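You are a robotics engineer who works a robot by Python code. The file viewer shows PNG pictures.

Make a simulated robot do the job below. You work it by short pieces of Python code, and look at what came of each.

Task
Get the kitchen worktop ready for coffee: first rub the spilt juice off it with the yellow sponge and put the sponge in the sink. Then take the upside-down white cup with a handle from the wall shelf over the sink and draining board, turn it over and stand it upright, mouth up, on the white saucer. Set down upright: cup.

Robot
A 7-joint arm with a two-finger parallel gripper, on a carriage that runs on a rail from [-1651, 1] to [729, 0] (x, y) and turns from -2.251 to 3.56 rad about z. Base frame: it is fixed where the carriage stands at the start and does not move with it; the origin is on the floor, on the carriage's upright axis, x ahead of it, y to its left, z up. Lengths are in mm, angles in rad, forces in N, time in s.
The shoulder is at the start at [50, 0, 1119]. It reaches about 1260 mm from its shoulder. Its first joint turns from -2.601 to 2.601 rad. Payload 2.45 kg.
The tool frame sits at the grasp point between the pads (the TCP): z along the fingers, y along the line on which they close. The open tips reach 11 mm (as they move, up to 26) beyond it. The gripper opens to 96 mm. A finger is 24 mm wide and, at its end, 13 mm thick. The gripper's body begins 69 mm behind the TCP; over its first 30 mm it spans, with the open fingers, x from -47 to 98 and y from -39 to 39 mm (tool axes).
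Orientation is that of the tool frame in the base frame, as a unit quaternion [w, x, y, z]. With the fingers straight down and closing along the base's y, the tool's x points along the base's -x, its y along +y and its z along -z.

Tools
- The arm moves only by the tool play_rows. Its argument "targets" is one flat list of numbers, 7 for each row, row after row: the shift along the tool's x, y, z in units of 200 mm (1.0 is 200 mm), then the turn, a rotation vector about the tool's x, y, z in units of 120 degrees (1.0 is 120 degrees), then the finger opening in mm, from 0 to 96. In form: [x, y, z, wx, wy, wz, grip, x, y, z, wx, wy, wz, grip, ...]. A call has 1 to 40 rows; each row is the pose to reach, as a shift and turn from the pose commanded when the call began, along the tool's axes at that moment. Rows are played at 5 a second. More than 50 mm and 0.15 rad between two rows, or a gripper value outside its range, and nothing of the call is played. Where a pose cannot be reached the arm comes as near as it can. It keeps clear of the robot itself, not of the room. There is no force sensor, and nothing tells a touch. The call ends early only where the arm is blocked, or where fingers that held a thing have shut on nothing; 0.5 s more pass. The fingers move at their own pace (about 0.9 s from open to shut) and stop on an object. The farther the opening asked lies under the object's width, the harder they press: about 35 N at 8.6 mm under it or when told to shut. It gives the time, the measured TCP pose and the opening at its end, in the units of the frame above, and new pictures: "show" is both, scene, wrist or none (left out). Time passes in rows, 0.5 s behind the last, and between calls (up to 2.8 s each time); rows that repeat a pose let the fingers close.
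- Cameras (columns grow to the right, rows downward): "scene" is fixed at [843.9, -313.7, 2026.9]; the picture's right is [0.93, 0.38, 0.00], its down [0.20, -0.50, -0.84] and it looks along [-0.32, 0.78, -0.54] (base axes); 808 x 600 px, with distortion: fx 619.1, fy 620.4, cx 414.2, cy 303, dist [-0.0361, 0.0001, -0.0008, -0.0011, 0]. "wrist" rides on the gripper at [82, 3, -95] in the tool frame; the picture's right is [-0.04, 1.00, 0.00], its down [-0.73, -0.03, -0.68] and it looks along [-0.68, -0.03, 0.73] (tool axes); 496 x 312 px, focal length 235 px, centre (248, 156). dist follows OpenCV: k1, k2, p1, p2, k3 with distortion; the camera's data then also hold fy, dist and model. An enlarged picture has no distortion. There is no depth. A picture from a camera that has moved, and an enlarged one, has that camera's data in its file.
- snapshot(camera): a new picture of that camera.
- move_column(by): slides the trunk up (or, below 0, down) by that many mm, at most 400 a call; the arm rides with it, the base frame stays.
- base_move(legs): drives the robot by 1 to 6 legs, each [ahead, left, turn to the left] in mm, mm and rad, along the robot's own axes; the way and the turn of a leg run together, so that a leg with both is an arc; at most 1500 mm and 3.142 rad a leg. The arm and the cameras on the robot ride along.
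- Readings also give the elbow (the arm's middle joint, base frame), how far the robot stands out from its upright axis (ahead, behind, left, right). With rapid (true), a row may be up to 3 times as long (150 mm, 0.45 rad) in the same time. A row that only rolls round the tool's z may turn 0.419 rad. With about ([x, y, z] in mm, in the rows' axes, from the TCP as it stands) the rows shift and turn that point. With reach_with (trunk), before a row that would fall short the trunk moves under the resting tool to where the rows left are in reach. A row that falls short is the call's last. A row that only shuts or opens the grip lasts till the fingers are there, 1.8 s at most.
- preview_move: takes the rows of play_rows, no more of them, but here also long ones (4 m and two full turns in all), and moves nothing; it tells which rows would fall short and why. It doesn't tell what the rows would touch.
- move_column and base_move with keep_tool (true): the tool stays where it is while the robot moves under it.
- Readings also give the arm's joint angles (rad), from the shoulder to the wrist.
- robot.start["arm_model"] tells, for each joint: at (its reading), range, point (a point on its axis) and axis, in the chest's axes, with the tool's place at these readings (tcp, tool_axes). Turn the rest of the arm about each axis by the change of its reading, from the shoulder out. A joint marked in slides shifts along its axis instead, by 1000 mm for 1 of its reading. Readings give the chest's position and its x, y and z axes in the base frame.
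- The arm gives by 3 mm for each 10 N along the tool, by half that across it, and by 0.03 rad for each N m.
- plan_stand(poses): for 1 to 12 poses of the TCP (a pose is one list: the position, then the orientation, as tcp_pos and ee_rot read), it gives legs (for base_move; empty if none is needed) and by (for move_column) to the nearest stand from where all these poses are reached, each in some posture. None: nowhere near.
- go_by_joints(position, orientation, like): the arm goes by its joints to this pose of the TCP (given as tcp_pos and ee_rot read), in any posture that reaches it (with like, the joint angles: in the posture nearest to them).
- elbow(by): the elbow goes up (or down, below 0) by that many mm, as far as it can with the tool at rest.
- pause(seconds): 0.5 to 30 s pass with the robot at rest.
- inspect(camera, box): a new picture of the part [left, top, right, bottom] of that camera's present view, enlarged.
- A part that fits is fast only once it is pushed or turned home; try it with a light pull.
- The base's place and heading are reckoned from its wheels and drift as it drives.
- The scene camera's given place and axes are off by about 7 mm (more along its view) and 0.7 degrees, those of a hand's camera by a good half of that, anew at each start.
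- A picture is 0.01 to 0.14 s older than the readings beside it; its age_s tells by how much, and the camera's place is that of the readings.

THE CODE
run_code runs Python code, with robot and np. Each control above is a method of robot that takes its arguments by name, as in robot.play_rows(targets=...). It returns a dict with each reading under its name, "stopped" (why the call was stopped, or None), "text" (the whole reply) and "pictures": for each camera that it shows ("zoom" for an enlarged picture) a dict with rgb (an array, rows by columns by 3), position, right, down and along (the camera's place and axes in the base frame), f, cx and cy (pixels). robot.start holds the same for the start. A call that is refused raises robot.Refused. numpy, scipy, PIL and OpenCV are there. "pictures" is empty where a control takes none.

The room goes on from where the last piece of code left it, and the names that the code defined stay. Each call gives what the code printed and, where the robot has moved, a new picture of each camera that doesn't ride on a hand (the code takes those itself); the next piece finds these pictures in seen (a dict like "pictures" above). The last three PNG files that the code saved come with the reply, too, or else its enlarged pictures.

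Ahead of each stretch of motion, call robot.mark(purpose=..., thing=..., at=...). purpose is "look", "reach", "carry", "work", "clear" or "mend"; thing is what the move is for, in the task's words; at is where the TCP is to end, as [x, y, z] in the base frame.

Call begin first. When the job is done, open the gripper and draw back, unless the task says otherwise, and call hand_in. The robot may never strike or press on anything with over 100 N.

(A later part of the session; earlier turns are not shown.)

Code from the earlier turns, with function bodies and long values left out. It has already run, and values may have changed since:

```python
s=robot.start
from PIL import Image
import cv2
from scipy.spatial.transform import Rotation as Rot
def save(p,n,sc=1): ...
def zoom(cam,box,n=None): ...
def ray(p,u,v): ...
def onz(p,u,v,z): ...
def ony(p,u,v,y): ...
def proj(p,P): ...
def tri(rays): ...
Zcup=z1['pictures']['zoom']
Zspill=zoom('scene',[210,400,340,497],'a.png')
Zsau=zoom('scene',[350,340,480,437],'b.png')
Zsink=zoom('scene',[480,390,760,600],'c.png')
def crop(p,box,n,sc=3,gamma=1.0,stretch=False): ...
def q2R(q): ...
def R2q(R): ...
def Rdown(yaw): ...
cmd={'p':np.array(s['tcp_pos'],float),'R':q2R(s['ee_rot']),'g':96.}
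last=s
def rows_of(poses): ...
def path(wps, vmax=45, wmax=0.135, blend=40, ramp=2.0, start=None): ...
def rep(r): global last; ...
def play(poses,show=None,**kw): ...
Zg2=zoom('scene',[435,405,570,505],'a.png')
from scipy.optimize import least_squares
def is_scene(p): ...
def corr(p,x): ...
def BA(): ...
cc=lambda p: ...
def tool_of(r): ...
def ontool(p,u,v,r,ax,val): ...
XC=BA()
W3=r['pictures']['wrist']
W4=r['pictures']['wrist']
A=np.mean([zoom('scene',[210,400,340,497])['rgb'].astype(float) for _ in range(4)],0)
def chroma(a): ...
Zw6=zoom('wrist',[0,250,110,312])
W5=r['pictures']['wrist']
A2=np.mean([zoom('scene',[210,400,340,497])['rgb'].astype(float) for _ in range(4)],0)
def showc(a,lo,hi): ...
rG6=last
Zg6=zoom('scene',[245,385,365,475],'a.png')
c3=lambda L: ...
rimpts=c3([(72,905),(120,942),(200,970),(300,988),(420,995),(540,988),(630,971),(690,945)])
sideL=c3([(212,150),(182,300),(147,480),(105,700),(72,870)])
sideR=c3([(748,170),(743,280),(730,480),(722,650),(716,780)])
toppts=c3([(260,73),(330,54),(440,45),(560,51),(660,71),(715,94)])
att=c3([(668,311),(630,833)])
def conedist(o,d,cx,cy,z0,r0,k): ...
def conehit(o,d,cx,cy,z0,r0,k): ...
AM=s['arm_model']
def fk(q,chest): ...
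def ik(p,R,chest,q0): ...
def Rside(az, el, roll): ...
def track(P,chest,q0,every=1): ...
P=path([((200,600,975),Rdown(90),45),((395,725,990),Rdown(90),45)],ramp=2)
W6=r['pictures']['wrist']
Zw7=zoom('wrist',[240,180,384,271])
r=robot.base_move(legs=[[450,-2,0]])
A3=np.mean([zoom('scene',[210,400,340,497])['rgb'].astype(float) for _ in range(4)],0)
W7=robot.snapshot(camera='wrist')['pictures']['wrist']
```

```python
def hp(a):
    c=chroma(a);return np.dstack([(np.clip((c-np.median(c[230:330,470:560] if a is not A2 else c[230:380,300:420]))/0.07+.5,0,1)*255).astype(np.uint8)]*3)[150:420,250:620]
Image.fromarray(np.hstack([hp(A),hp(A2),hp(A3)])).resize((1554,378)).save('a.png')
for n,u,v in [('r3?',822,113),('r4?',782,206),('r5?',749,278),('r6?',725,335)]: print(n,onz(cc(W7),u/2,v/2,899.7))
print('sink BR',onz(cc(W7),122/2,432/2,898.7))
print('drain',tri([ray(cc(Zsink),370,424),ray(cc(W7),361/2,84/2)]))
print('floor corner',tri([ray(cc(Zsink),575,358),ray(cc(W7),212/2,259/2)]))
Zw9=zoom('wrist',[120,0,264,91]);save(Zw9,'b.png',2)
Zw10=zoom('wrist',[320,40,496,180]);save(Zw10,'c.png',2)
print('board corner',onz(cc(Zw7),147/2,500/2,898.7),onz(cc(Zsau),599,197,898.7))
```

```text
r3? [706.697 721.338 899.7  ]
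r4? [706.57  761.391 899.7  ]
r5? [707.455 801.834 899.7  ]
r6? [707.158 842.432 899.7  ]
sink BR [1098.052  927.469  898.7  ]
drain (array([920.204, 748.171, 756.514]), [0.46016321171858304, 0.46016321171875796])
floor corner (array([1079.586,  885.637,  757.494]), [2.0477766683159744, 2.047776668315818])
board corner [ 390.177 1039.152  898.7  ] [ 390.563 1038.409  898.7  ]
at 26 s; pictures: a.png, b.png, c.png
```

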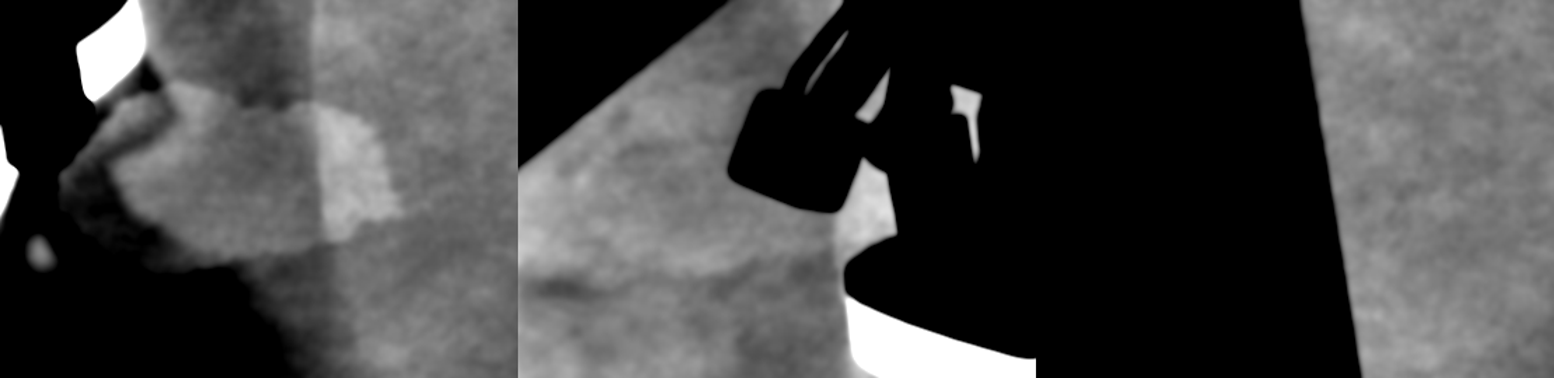

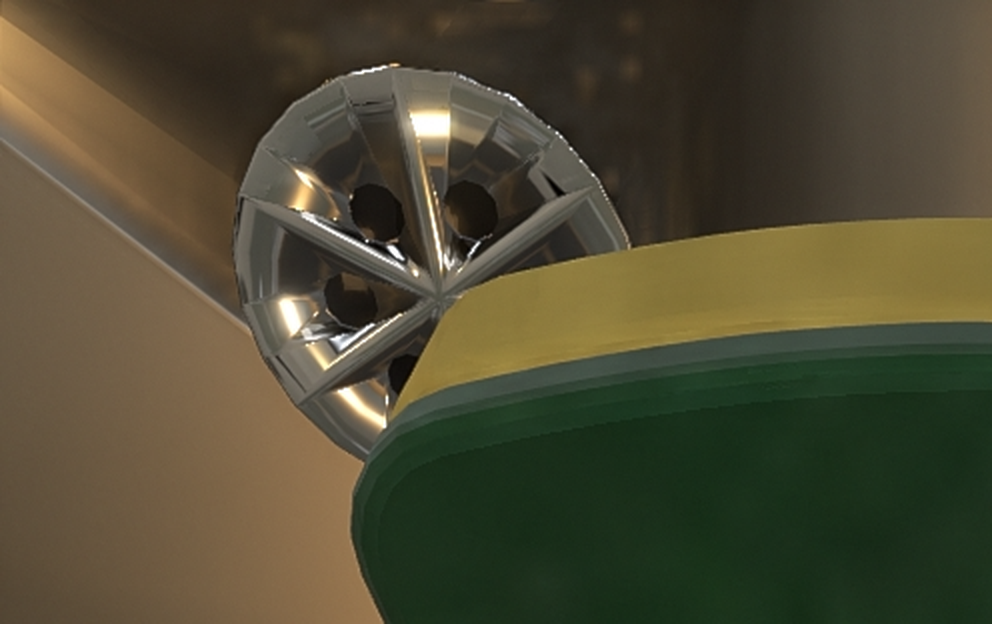

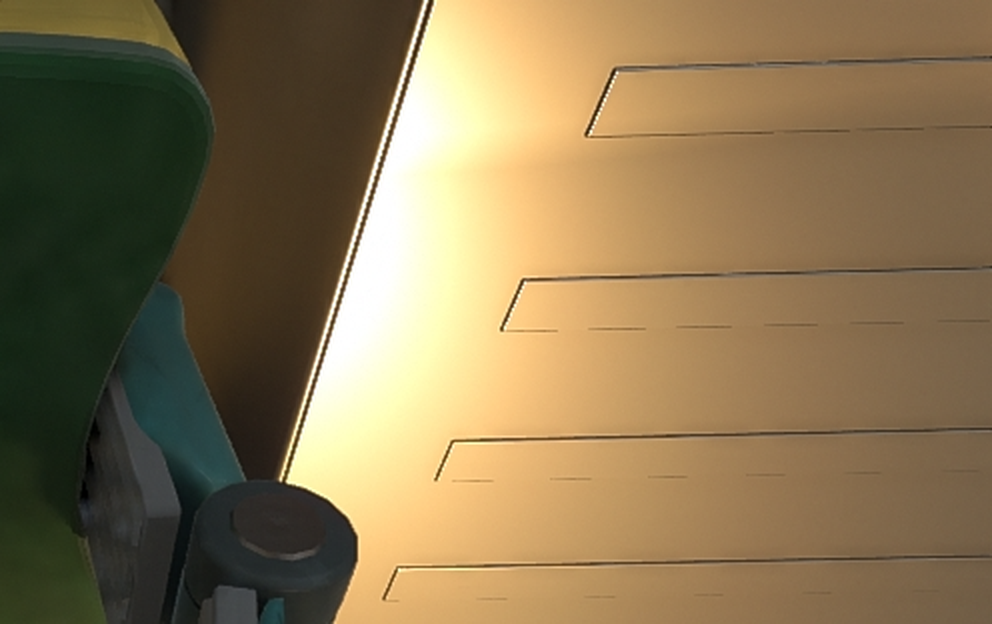

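```python
def top(p,img=None,box=(-10,220,520,680),res=.5,z=897):
    xs=np.arange(box[0],box[1],res);ys=np.arange(box[3],box[2],-res);X,Y=np.meshgrid(xs,ys)
    q=cc(p);Pn=np.stack([X.ravel(),Y.ravel(),np.full(X.size,z)],1)-q['position']
    d=Pn@q['along'];u=(Pn@q['right']/d*q['f']+q['cx']).reshape(X.shape);v=(Pn@q['down']/d*q['f']+q['cy']).reshape(X.shape)
    return cv2.remap((p['rgb'] if img is None else img).astype(np.float32),u.astype(np.float32),v.astype(np.float32),cv2.INTER_CUBIC)
T=[top(Zspill),top(Zspill,A),top(Zspill,A2),top(W3),top(W4),top(W5)]
g=lambda L:np.vstack([np.hstack(L[:3]),np.hstack(L[3:])])
Image.fromarray(np.clip((g(T)-40)*2.4,0,255).astype(np.uint8)).save('a.png')
Image.fromarray(g([showc(t,.09,.21) for t in T])).save('b.png')
```

```text
at 26 s; pictures: a.png, b.png
```

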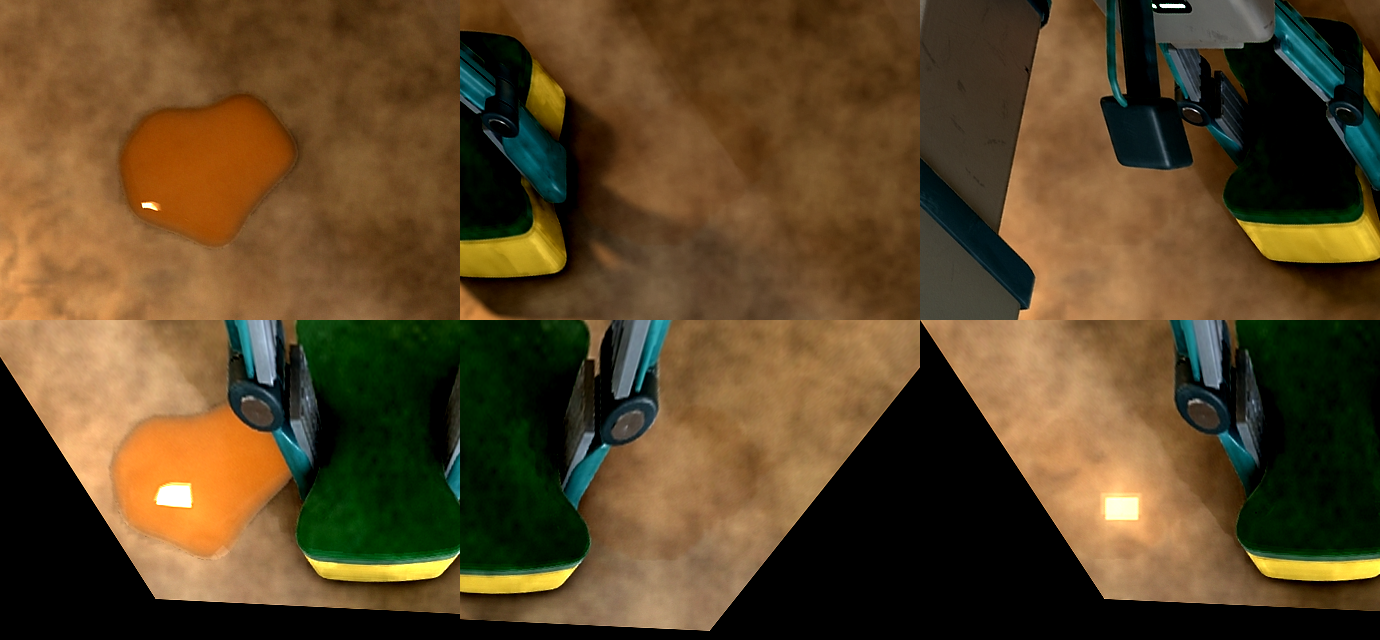

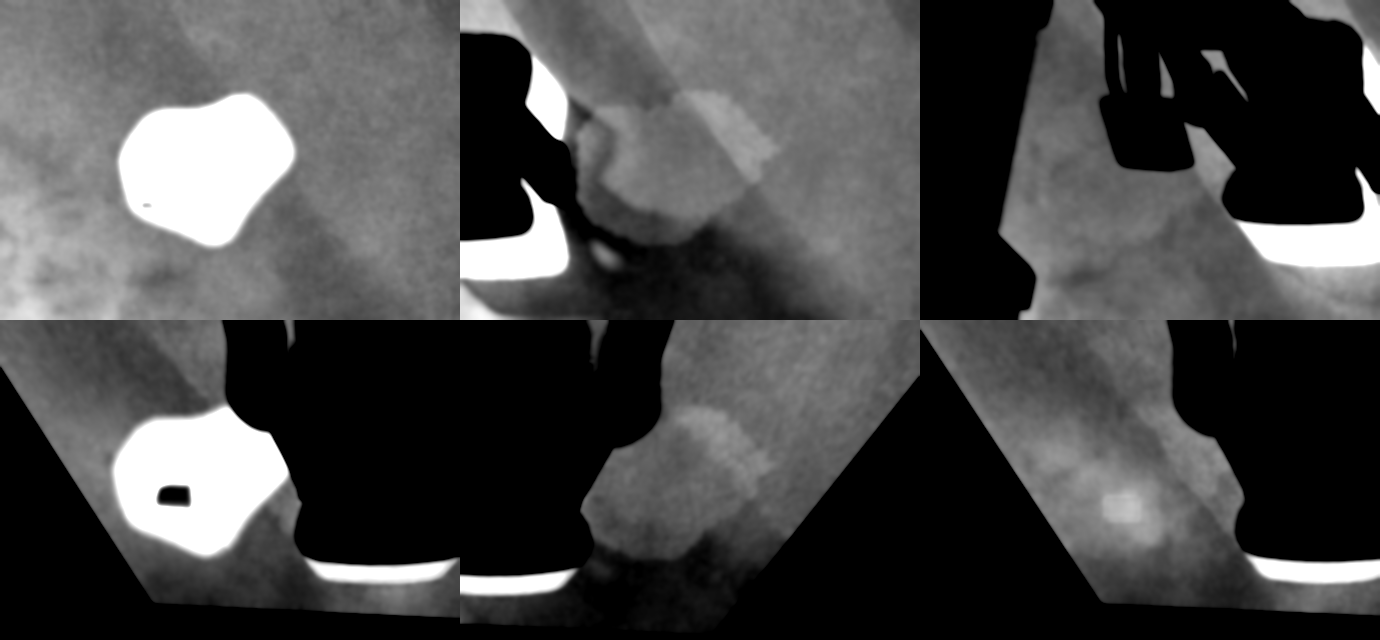

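```python
A4=np.mean([zoom('scene',[210,400,340,497])['rgb'].astype(float) for _ in range(12)],0)
def lc(a): return cv2.GaussianBlur(np.log((a[...,0]+1)/(a[...,2]+1)).astype(np.float32),(0,0),1)
from scipy.ndimage import map_coordinates
def prof(img,pts):
    L=lc(top(Zspill,img));pts=np.array(pts,float);out=[]
    for a,b in zip(pts,pts[1:]):
        e=(b-a)/np.linalg.norm(b-a);n=np.array([e[1],-e[0]])
        if np.dot(n,a-[210,165])<0:n=-n
        for t in np.arange(0,np.linalg.norm(b-a),1):
            Pp=a+e*t+np.arange(-15,16,3)[:,None]*n;out.append(map_coordinates(L,[Pp[:,1],Pp[:,0]],order=1))
    o=np.mean(out,0);return np.round(1000*(o-o[-3:].mean())).astype(int)
right=[(250,92),(275,105),(295,130),(316,150),(297,178)]
bottom=[(150,225),(190,243),(228,240),(255,212)]
left=[(122,195),(118,150),(140,112),(165,106)]
for nm,pts,L in [('right',right,[Zspill['rgb'],A,A3,A4]),('bottom',bottom,[Zspill['rgb'],A,A2]),('left',left,[Zspill['rgb'],A,A2])]:
    print(nm)
    for a in L: print('  ',prof(a,pts))
Image.fromarray(np.hstack([showc(top(Zspill,a),.125,.175) for a in (A,A2,A4)])).save('a.png')
```

```text
right
   [258 197 139  76  29   9   4   1   2  -1  -1]
code22:3: RuntimeWarning: invalid value encountered in log
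  def lc(a): return cv2.GaussianBlur(np.log((a[...,0]+1)/(a[...,2]+1)).astype(np.float32),(0,0),1)
   [51 50 50 48 45 37 21  4  0 -1  1]
   [ 7  4  4  4  4  5  5  2  1 -1  0]
   [ 7  5  4  4  5  6  4  1  0  0 -1]
bottom
   [441 406 351 286 193 107  48  14  -1  -1   2]
   [88 85 83 80 73 61 36 13  1 -1 -1]
   [23 24 23 23 22 16  8  1 -1 -1  2]
left
   [423 404 379 307 182  62   1  -5  -2   1   1]
   [ 167  177  185  190  195  190  161  122   95   40 -135]
   [ 3  4  7  9  9  8  4  0 -1 -1  2]
at 26 s; pictures: a.png
```

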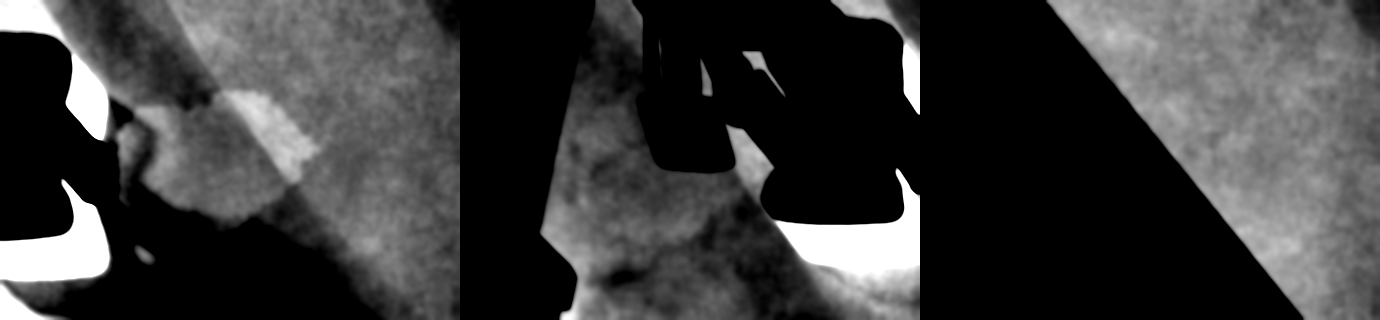

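```python
robot.mark(purpose='carry',thing='yellow sponge',at=[838,735,786])
R0=cmd['R']
r=play(path([((838,735,786),R0,45)],vmax=40,ramp=3),show='wrist');rG8=r
W8=r['pictures']['wrist'];save(W8,'a.png',2)
Zg8=zoom('scene',[510,420,720,590],'b.png')
```

```text
t 28.1 stop None tcp [841.0, 735.3, 787.2] err [3.  0.3 1.2] rot err [0. 0. 0.] open 46.4 q [-1.115, 1.429, 0.18, 0.18, 0.0, -1.429, -0.454] chest [448.1, 0.8, 1117.9]
at 28 s; pictures: scene, a.png, b.png
```

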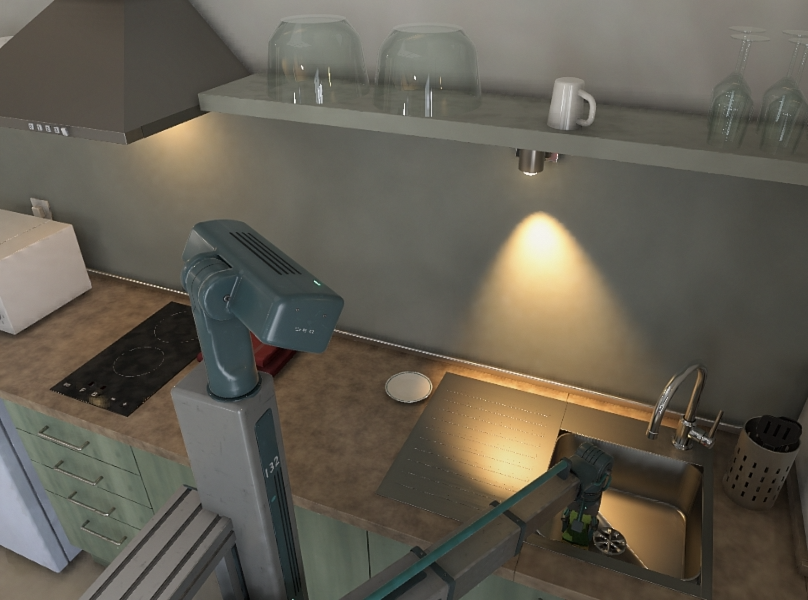

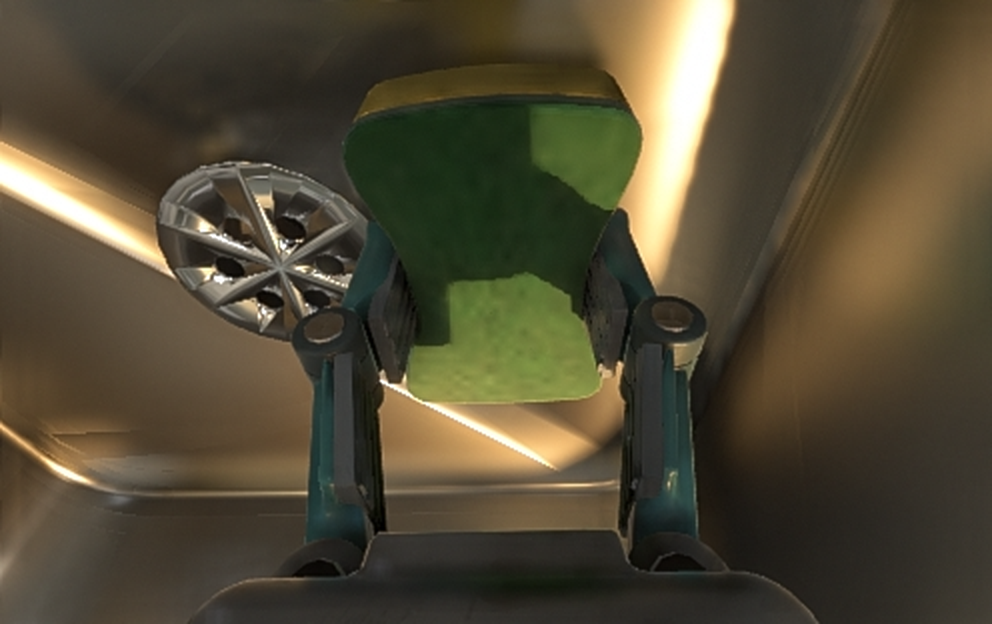

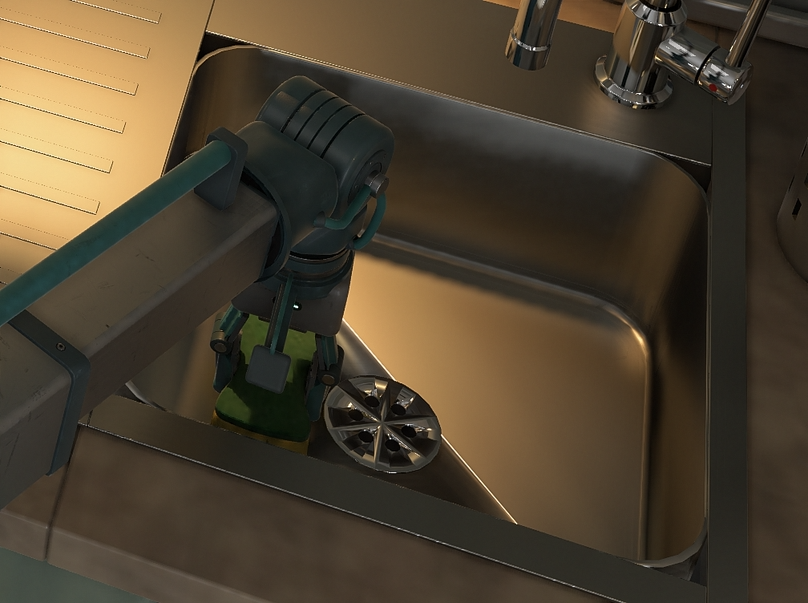

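```python
dr=tri([ray(cc(Zw9),438/2,301/2),ray(cc(W8),280/2,268/2)]);print(dr)
rim=tri([ray(cc(Zw9),246/2,198/2),ray(cc(W8),166/2,222/2)]);print(rim)
if dr[0][2]>748:
    robot.mark(purpose='clear',thing='yellow sponge',at=[835,730,960])
    P=[(cmd['p'],R0,80)];P+=path([((835,730,960),R0,82)],start=P[0],ramp=2)
    r=play(P,show='wrist');save(r['pictures']['wrist'],'a.png',2)
    Rg=Rside(130,6,0)
    Pc=path([((830,725,1050),R0,86),((800,720,1700),Rg,96),((736,805,1727),Rg,96)],blend=70,ramp=3)
    print(len(Pc),robot.preview_move(targets=rows_of(Pc))['text'])
    print(track(Pc,np.array(r['chest position']),r['joint angles'])[::3])
```

```text
(array([918.815, 752.921, 747.717]), [0.21903421913417798, 0.21903421913434631])
(array([951.492, 734.548, 745.374]), [0.3418245747889723, 0.3418245747890717])
at 28 s; pictures: none, as the robot has not moved
```

```python
robot.mark(purpose='carry',thing='yellow sponge',at=[837,735,777])
r=play([(np.array([837,735,777.]),R0,45)])
robot.mark(purpose='clear',thing='yellow sponge',at=[835,730,960])
P=[(cmd['p'],R0,80)];P+=path([((835,730,960),R0,82)],start=P[0],ramp=2)
r=play(P,show='wrist');save(r['pictures']['wrist'],'a.png',2)
Rg=Rside(130,6,0)
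Pc=path([((830,725,1050),R0,86),((800,720,1700),Rg,96),((736,805,1727),Rg,96)],blend=70,ramp=3)
print(len(Pc),robot.preview_move(targets=rows_of(Pc))['text'])
print(track(Pc,np.array(r['chest position']),r['joint angles'])[::3])
```

```text
t 28.7 stop None tcp [841.4, 736.8, 778.6] err [4.4 1.8 1.6] rot err [0. 0. 0.] open 46.4 q [-1.117, 1.419, 0.18, 0.18, 0.0, -1.421, -0.452] chest [448.1, 0.8, 1117.9]
t 31.3 stop None tcp [836.2, 729.4, 959.0] err [ 1.2 -0.6 -1. ] rot err [0.162 0.001 0.   ] open 82.5 q [-1.117, 1.641, 0.173, 0.173, 0.0, -1.641, -0.452] chest [448.1, 0.8, 1117.9]
22 every row is in reach
[[-1.139  1.653  0.173  0.173 -0.001 -1.656 -0.451]
 [-1.131  1.784  0.173  0.173  0.041 -1.746 -0.467]
 [-1.062  1.942  0.166  0.166  0.325 -1.684 -0.573]
 [-0.99   2.065  0.171  0.171  0.643 -1.62  -0.656]
 [-0.932  2.152  0.184  0.184  0.975 -1.535 -0.732]
 [-0.901  2.21   0.204  0.204  1.306 -1.428 -0.824]
 [-0.956  2.24   0.229  0.229  1.492 -1.304 -0.904]
 [-1.039  2.24   0.243  0.243  1.439 -1.239 -0.898]]
at 31 s; pictures: scene, a.png
```

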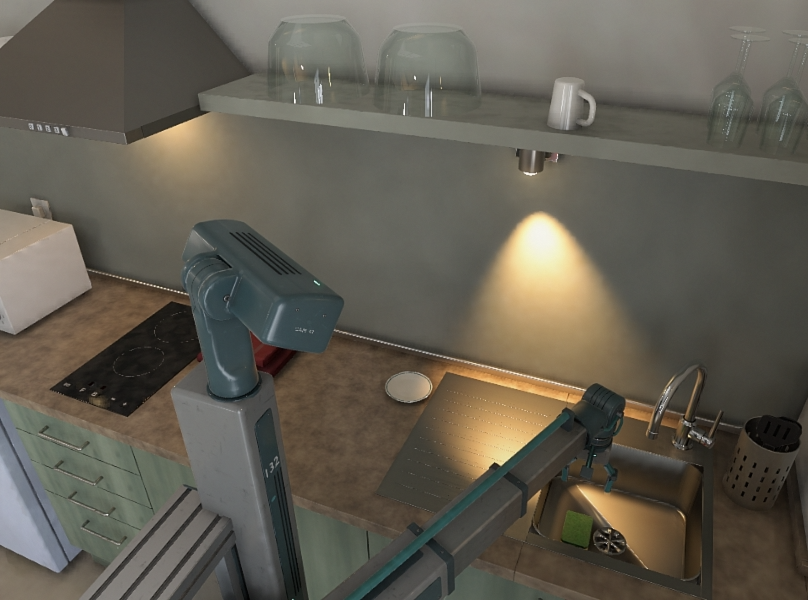

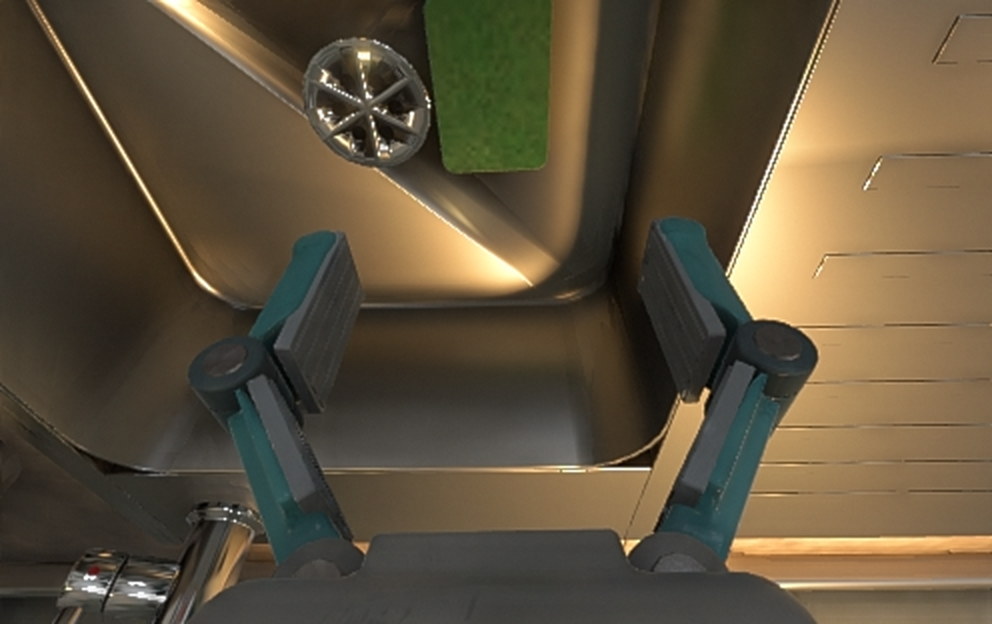

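```python
robot.mark(purpose='reach',thing='white cup',at=[658,898,1728])
r=play(Pc,show='wrist');rC1=r
WC1=r['pictures']['wrist'];save(WC1,'a.png',2)
ZC1=zoom('scene',[530,55,700,182],'b.png')
ZWC1=zoom('wrist',[160,0,336,111]);save(ZWC1,'c.png',2)
```

```text
t 36.3 stop None tcp [737.1, 802.6, 1727.1] err [ 1.1 -2.4  0.1] rot err [-0.059  0.11   0.071] open 95.5 q [-1.018, 2.239, 0.241, 0.241, 1.44, -1.241, -0.895] chest [448.1, 0.8, 1117.9]
at 36 s; pictures: scene, a.png, b.png, c.png
```

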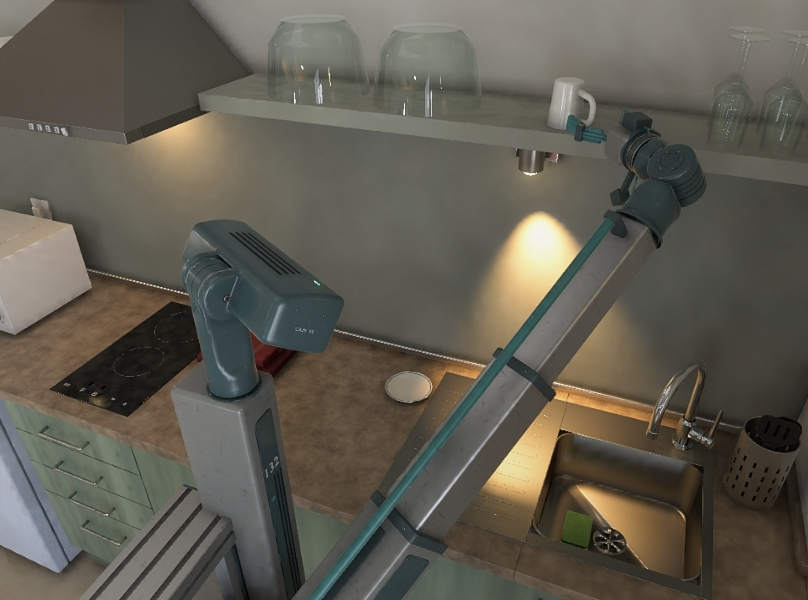

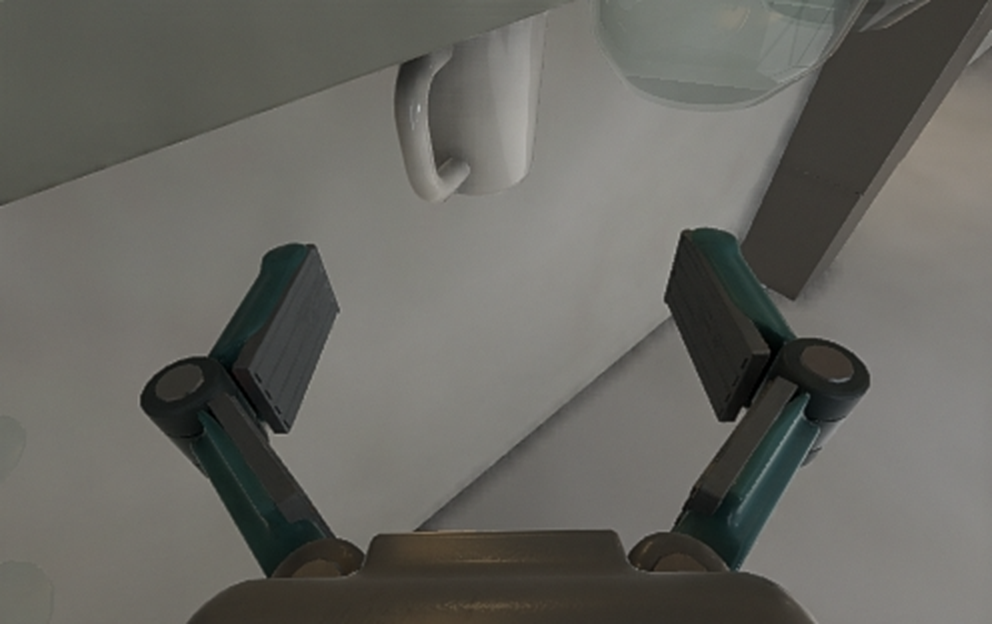

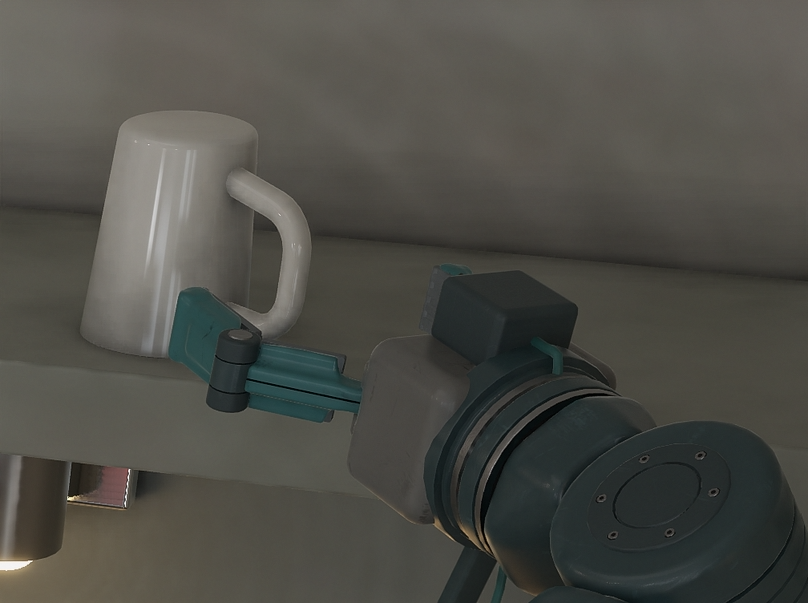

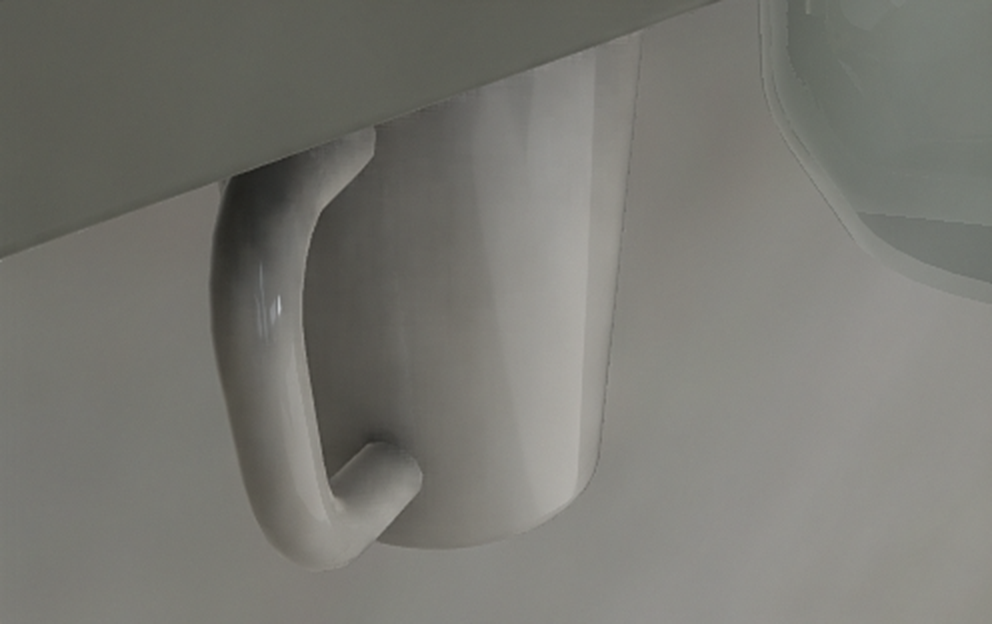

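```python
pm,Rm=tool_of(rC1)
pin=ontool(WC1,828/2,361/2,rC1,0,13);print('pin',pin)
kn=[((180,290),(-12,60,10.5)),((168,356),(12,60,10.5)),((240,335),(-13,pin[1]-.7,pin[2]))]
for uv,t in kn: print(uv,proj(cc(ZC1),pm+Rm.apply(t)))
def loc(p,e):
    x=XC.copy();x[3:5]+=e;return corr(p,x)
e=least_squares(lambda e:np.concatenate([proj(loc(ZC1,e),pm+Rm.apply(t))[0]-uv for uv,t in kn]),[0,0]).x;print('local',np.degrees(e))
Zc=loc(Zcup,e);Wc=cc(ZWC1)
h=lambda L:[((u+.5)/2-.5,(v+.5)/2-.5) for u,v in L]
wside=h([(641,40),(631,160),(618,280),(604,420),(219,185)])
wtop=h([(400,547),(450,549),(500,540),(550,520),(580,496)])
watt=h([(390,472),(343,137)])
def f(x):
    cx,cy,z0,r0,k,H,az,h1,h2=x
    res=[(np.linalg.norm(onz(Zc,u,v,z0+.5)[:2]-[cx,cy])-r0)*.5 for u,v in rimpts]
    res+=[conedist(*ray(Zc,u,v),cx,cy,z0,r0,k)*2 for u,v in sideL+sideR]
    res+=[conedist(*ray(Wc,u,v),cx,cy,z0,r0,k)*2 for u,v in wside]
    res+=[(np.linalg.norm(onz(Zc,u,v,z0+H)[:2]-[cx,cy])-(r0-k*H-3))*.3 for u,v in toppts]
    res+=[(np.linalg.norm(onz(Wc,u,v,z0+H-1)[:2]-[cx,cy])-(r0-k*H-2))*.5 for u,v in wtop]
    for hh,a,b in zip((h1,h2),att,watt):
        X=np.array([cx+(r0-k*hh)*np.cos(az),cy+(r0-k*hh)*np.sin(az),z0+hh])
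        for p,uv in((Zc,a),(Wc,b)):
            o,d=ray(p,*uv);res+=list(np.cross(X-o,d))
    return res
so=least_squares(f,[657,905,1682,34,.08,92,-.58,69,16]);CUP=so.x;print(CUP,np.degrees(CUP[6]),so.cost)
# handle bar: vertical line seen from both
def vline(rs):
    A=[];b=[]
    for o,d in rs: n=np.array([-d[1],d[0]]);A.append(n);b.append(n@o[:2])
    return np.linalg.lstsq(np.array(A),np.array(b),rcond=None)[0]
hb=vline([ray(Zc,*c3([(888,680)])[0]),ray(Wc,*h([(264,370)])[0])])-CUP[:2];print('bar',np.linalg.norm(hb),np.degrees(np.arctan2(hb[1],hb[0])))
# shelf edge: meet of two view planes
o1,d1=ray(Zc,0,470);_,d2=ray(Zc,808,556);n1=np.cross(d1,d2)
for p,u,v in[(cc(WC1),0,103),(Wc,0,129),(Wc,358,0)]:
    o,d=ray(p,u,v);print('edge',o+d*np.dot(o1-o,n1)/np.dot(d,n1))
```

```text
pin [ 13.     62.77  -31.832]
(180, 290) [[192.205 284.574]]
(168, 356) [[179.679 347.934]]
(240, 335) [[246.264 326.043]]
local [0.125 0.179]
[ 658.679  912.039 1684.39    33.969    0.08    85.178   -0.596   67.967
   15.694] -34.16972495140992 6.649525049981833
bar 65.26292970729374 -34.44535033066252
edge [ 812.609  857.068 1684.863]
edge [ 746.264  856.258 1684.379]
edge [ 657.339  855.462 1683.647]
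at 36 s; pictures: none, as the robot has not moved
```

```python
def tray(p,u,v,r):
    pm,Rm=tool_of(r);o,d=ray(p,u,v);return Rm.inv().apply(o-pm),Rm.inv().apply(d)
Z=loc(ZC1,e)
for uv in [(447,277),(520,270),(578,305),(505,318)]:
    o,d=tray(Z,*uv,rC1);print('box',o+d*(-47-o[0])/d[0])
r1={'tcp_pos':[655.6,628.0,1000.1],'ee_rot':[-0.001,0.131,0.991,-0.003]}
for uv in [(540,215),(500,266),(487,336),(533,285)]: print('box2',ontool(Zg2,*uv,r1,0,-47))
print('box tri',tri([tray(Z,447,277,rC1),tray(cc(Zg2),533,285,r1)]),tri([tray(Z,578,305,rC1),tray(cc(Zg2),500,266,r1)]))
print('body2',[ontool(Zg2,*uv,r1,1,-36) for uv in[(287,275),(420,340),(293,195),(425,255)]])
print('body edge wrist',[ontool(WC1,u/2,v/2,rC1,0,26) for u,v in[(496,531),(300,577),(700,571),(195,615),(810,615)]])
sa=[(Zsau,[(219,292),(250,235),(305,204),(365,195),(430,205),(485,235),(512,288),(490,340),(435,374),(365,386),(300,377),(245,345)]),
    (Zw7,h([(163,290),(200,202),(280,141),(450,79),(760,95),(830,142),(864,215),(830,302),(770,358),(470,449),(370,444),(270,418),(195,368)])),
    (Zw6,h([(88,520),(130,473),(250,455),(400,456),(550,472),(700,502),(860,555),(130,565),(230,617)]))]
so=least_squares(lambda x:[(np.linalg.norm(onz(cc(p),u,v,x[2])[:2]-x[:2])-x[3])*(.5 if p is Zw6 else 1) for p,L in sa for u,v in L],[315,915,915,60]);SAU=so.x;print('saucer rim',SAU,np.round(so.fun,1))
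print('foot',[np.linalg.norm(onz(cc(Zw6),u,v,897)[:2]-SAU[:2]) for u,v in h([(400,422),(520,415),(650,432),(760,470),(810,503)])])
crop(Zw6,[100,170,496,312],'a.png',3,.45,True);crop(Zsau,[190,170,560,440],'b.png',3,2.0,True)
```

```text
box [-47.     15.236 -78.02 ]
box [-47.    -14.06  -77.472]
box [ -47.     -14.687 -110.017]
box [ -47.      17.026 -114.959]
box2 [ -47.      12.587 -116.132]
box2 [ -47.     -14.741 -113.615]
box2 [-47.    -17.663 -82.76 ]
box2 [-47.     15.085 -80.753]
box tri (array([-47.022,  16.154, -79.4  ]), [0.5231165306341388, 0.5231165306340658]) (array([ -47.04 ,  -13.367, -111.852]), [0.7115684866686248, 0.7115684866685714])
body2 [array([ 22.209, -36.   , -83.241]), array([-31.003, -36.   , -85.669]), array([  22.759,  -36.   , -120.978]), array([ -29.085,  -36.   , -124.5  ])]
body edge wrist [array([ 26.   ,   0.577, -67.321]), array([ 26.   , -21.483, -71.958]), array([ 26.   ,  22.939, -72.037]), array([ 26.   , -31.812, -75.532]), array([ 26.   ,  32.692, -76.337])]
saucer rim [321.167 921.815 911.687  66.286] [-0.3 -1.7 -0.6 -0.4 -0.8 -0.7 -0.7 -0.5 -0.   0.5  0.9  0.  -0.5 -0.3
 -0.9 -0.9 -0.1 -0.3 -0.2 -0.2  0.6  1.6  1.2  0.7 -0.1 -0.6  0.2  0.7
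  1.4  1.6  1.2  0.3 -0.2  2.8]
foot [np.float64(37.511158238650346), np.float64(40.083612767070655), np.float64(41.17416402407778), np.float64(38.391541138932595), np.float64(37.577665373767815)]
at 36 s; pictures: a.png, b.png
```

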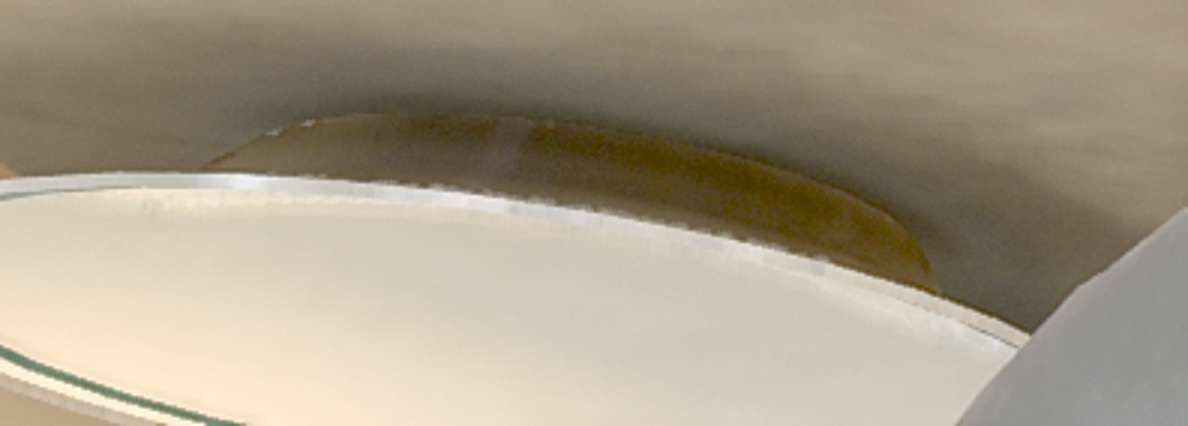

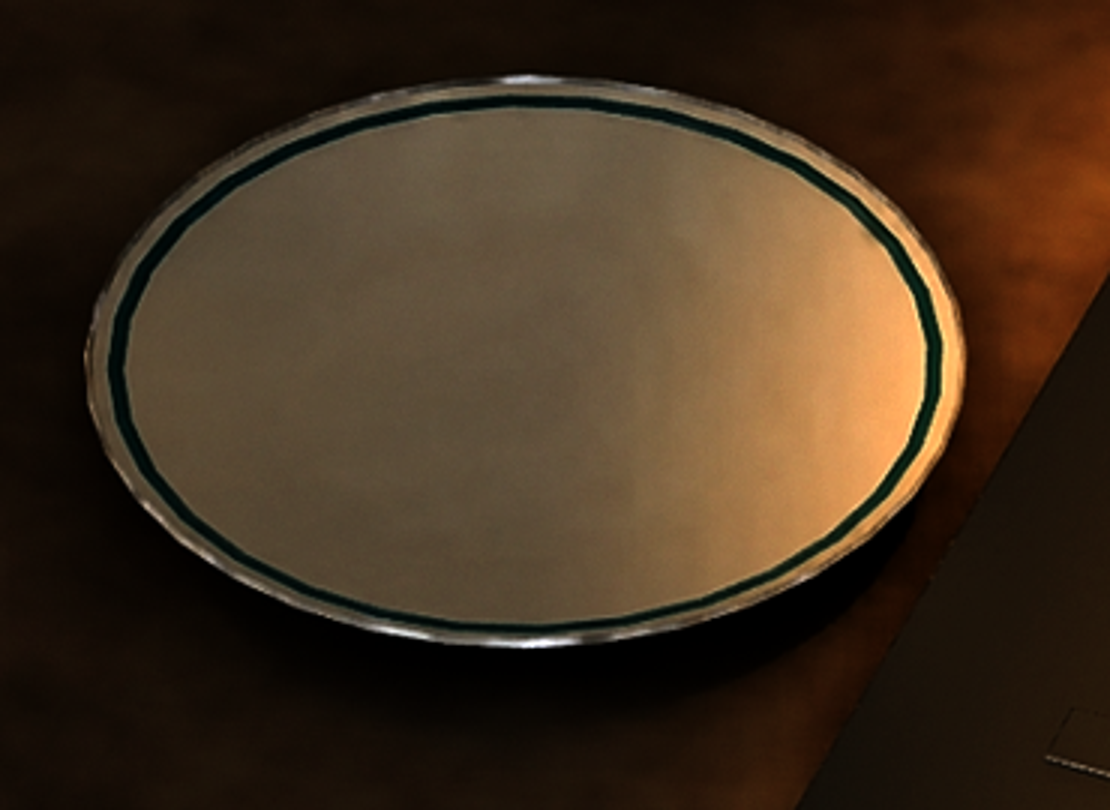

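```python
Rg=Rside(130,7,0);zh=Rg.apply([0,0,1])
err=np.array(rC1['tcp_pos'])-cmd['p']
G=np.array([CUP[0],CUP[1],CUP[2]+47.5])-10*zh-0.7*err
robot.mark(purpose='reach',thing='white cup',at=[float(x) for x in G])
r=play(path([(G-70*zh+[0,0,7],Rg,96),(G,Rg,92)],vmax=20,ramp=2,blend=20),show='wrist');rC2=r
WC2=r['pictures']['wrist'];save(WC2,'a.png',2)
ZC2=zoom('scene',[520,55,670,167],'b.png')
```

```text
t 38.6 stop None tcp [663.4, 904.1, 1729.6] err [-0.889 -2.016 -1.001] rot err [ 0.396 -0.032  0.121] open 92.4 q [-1.161, 2.201, 0.264, 0.264, 1.382, -1.112, -0.932] chest [448.1, 0.8, 1117.9]
at 39 s; pictures: scene, a.png, b.png
```

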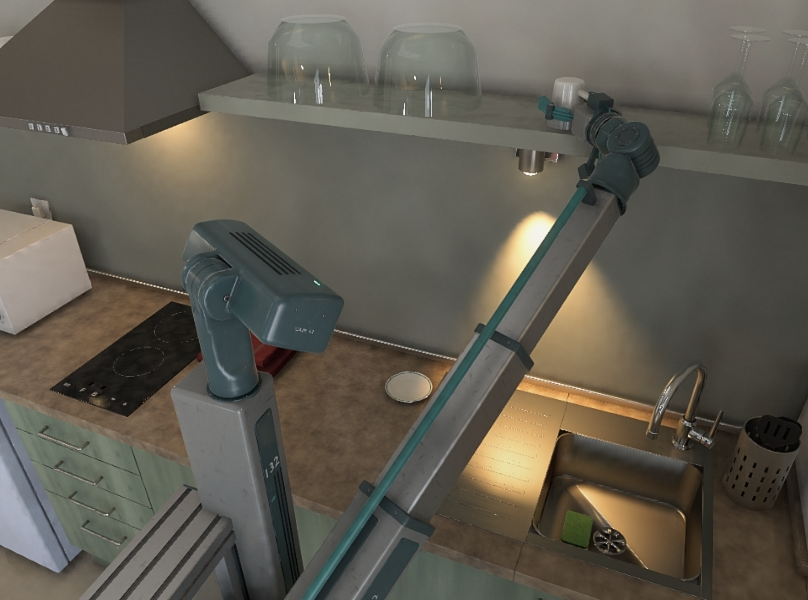

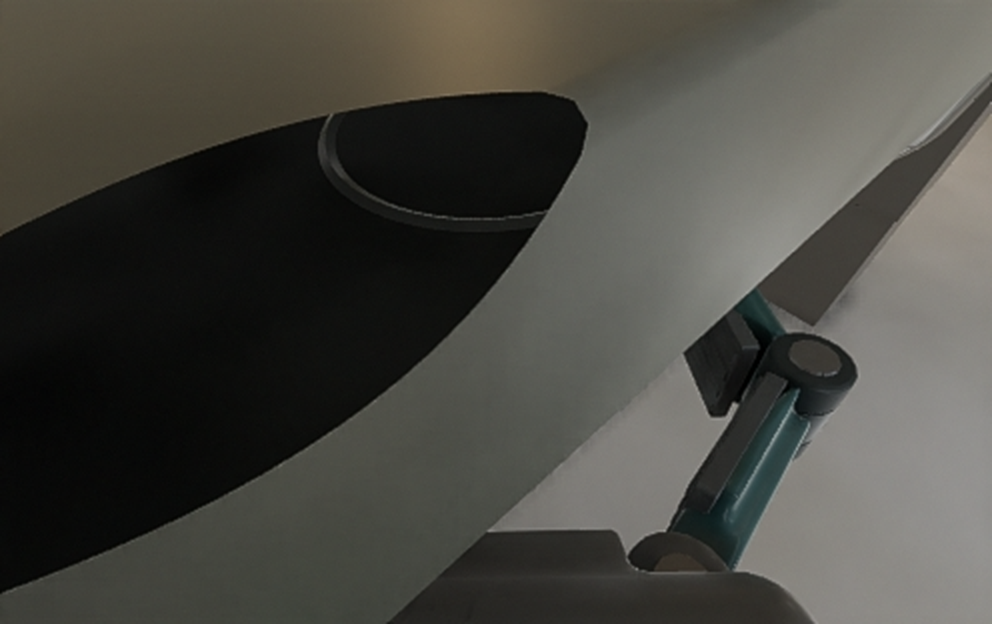

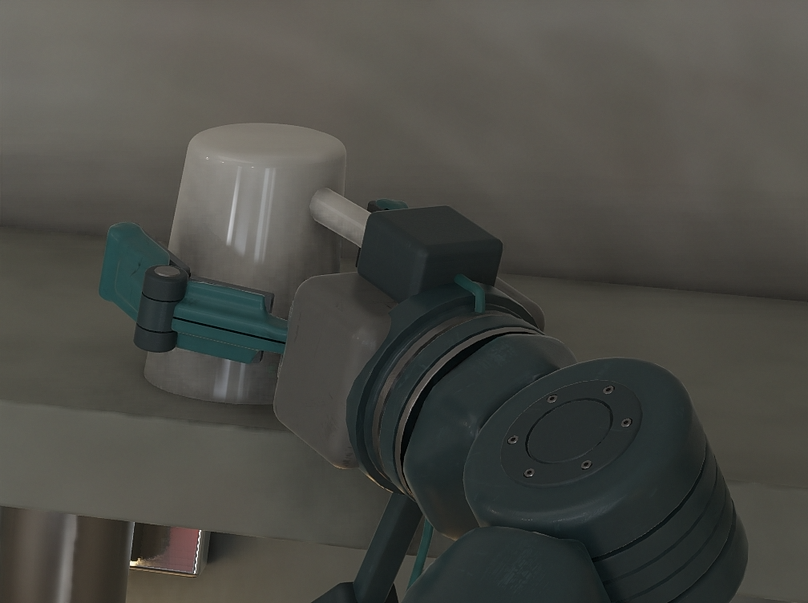

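```python
pm,Rm=tool_of(rC2);Z=loc(ZC2,e)
print('tips',proj(Z,pm+Rm.apply([(-12,58.3,12.2),(12,58.3,12.2),(-12,-48,12.2),(-47,-14,-78)])))
cx,cy,z0,r0,k,H,az,h1,h2=CUP
print('att',proj(Z,[cx+(r0-k*h1)*np.cos(az),cy+(r0-k*h1)*np.sin(az),z0+h1]),'sides',[round(conedist(*ray(Z,u,v),cx,cy,z0,r0,k),2) for u,v in[(177,200),(346,170),(145,372)]])
ct=Rm.inv().apply(np.array([cx,cy,z0+47.5])-pm);print('cup in tool',ct)
if abs(ct[1])<2.5:
    r=play([(cmd['p'],Rg,g) for g in (82,73,66,60,50)]);rC3=r
    ZC3=zoom('scene',[520,55,670,167],'b.png')
```

```text
tips [[105.954 226.37 ]
 [ 94.745 292.481]
 [369.95  204.223]
 [442.01  204.772]]
att [[321.228 204.169]] sides [np.float64(0.07), np.float64(0.2), np.float64(-0.86)]
cup in tool [-1.109 -1.517  9.329]
t 41.0 stop None tcp [663.5, 904.1, 1729.5] err [-0.789 -2.016 -1.101] rot err [ 0.396 -0.032  0.121] open 61.7 q [-1.161, 2.201, 0.264, 0.264, 1.382, -1.112, -0.932] chest [448.1, 0.7, 1117.9]
at 41 s; pictures: scene, b.png
```

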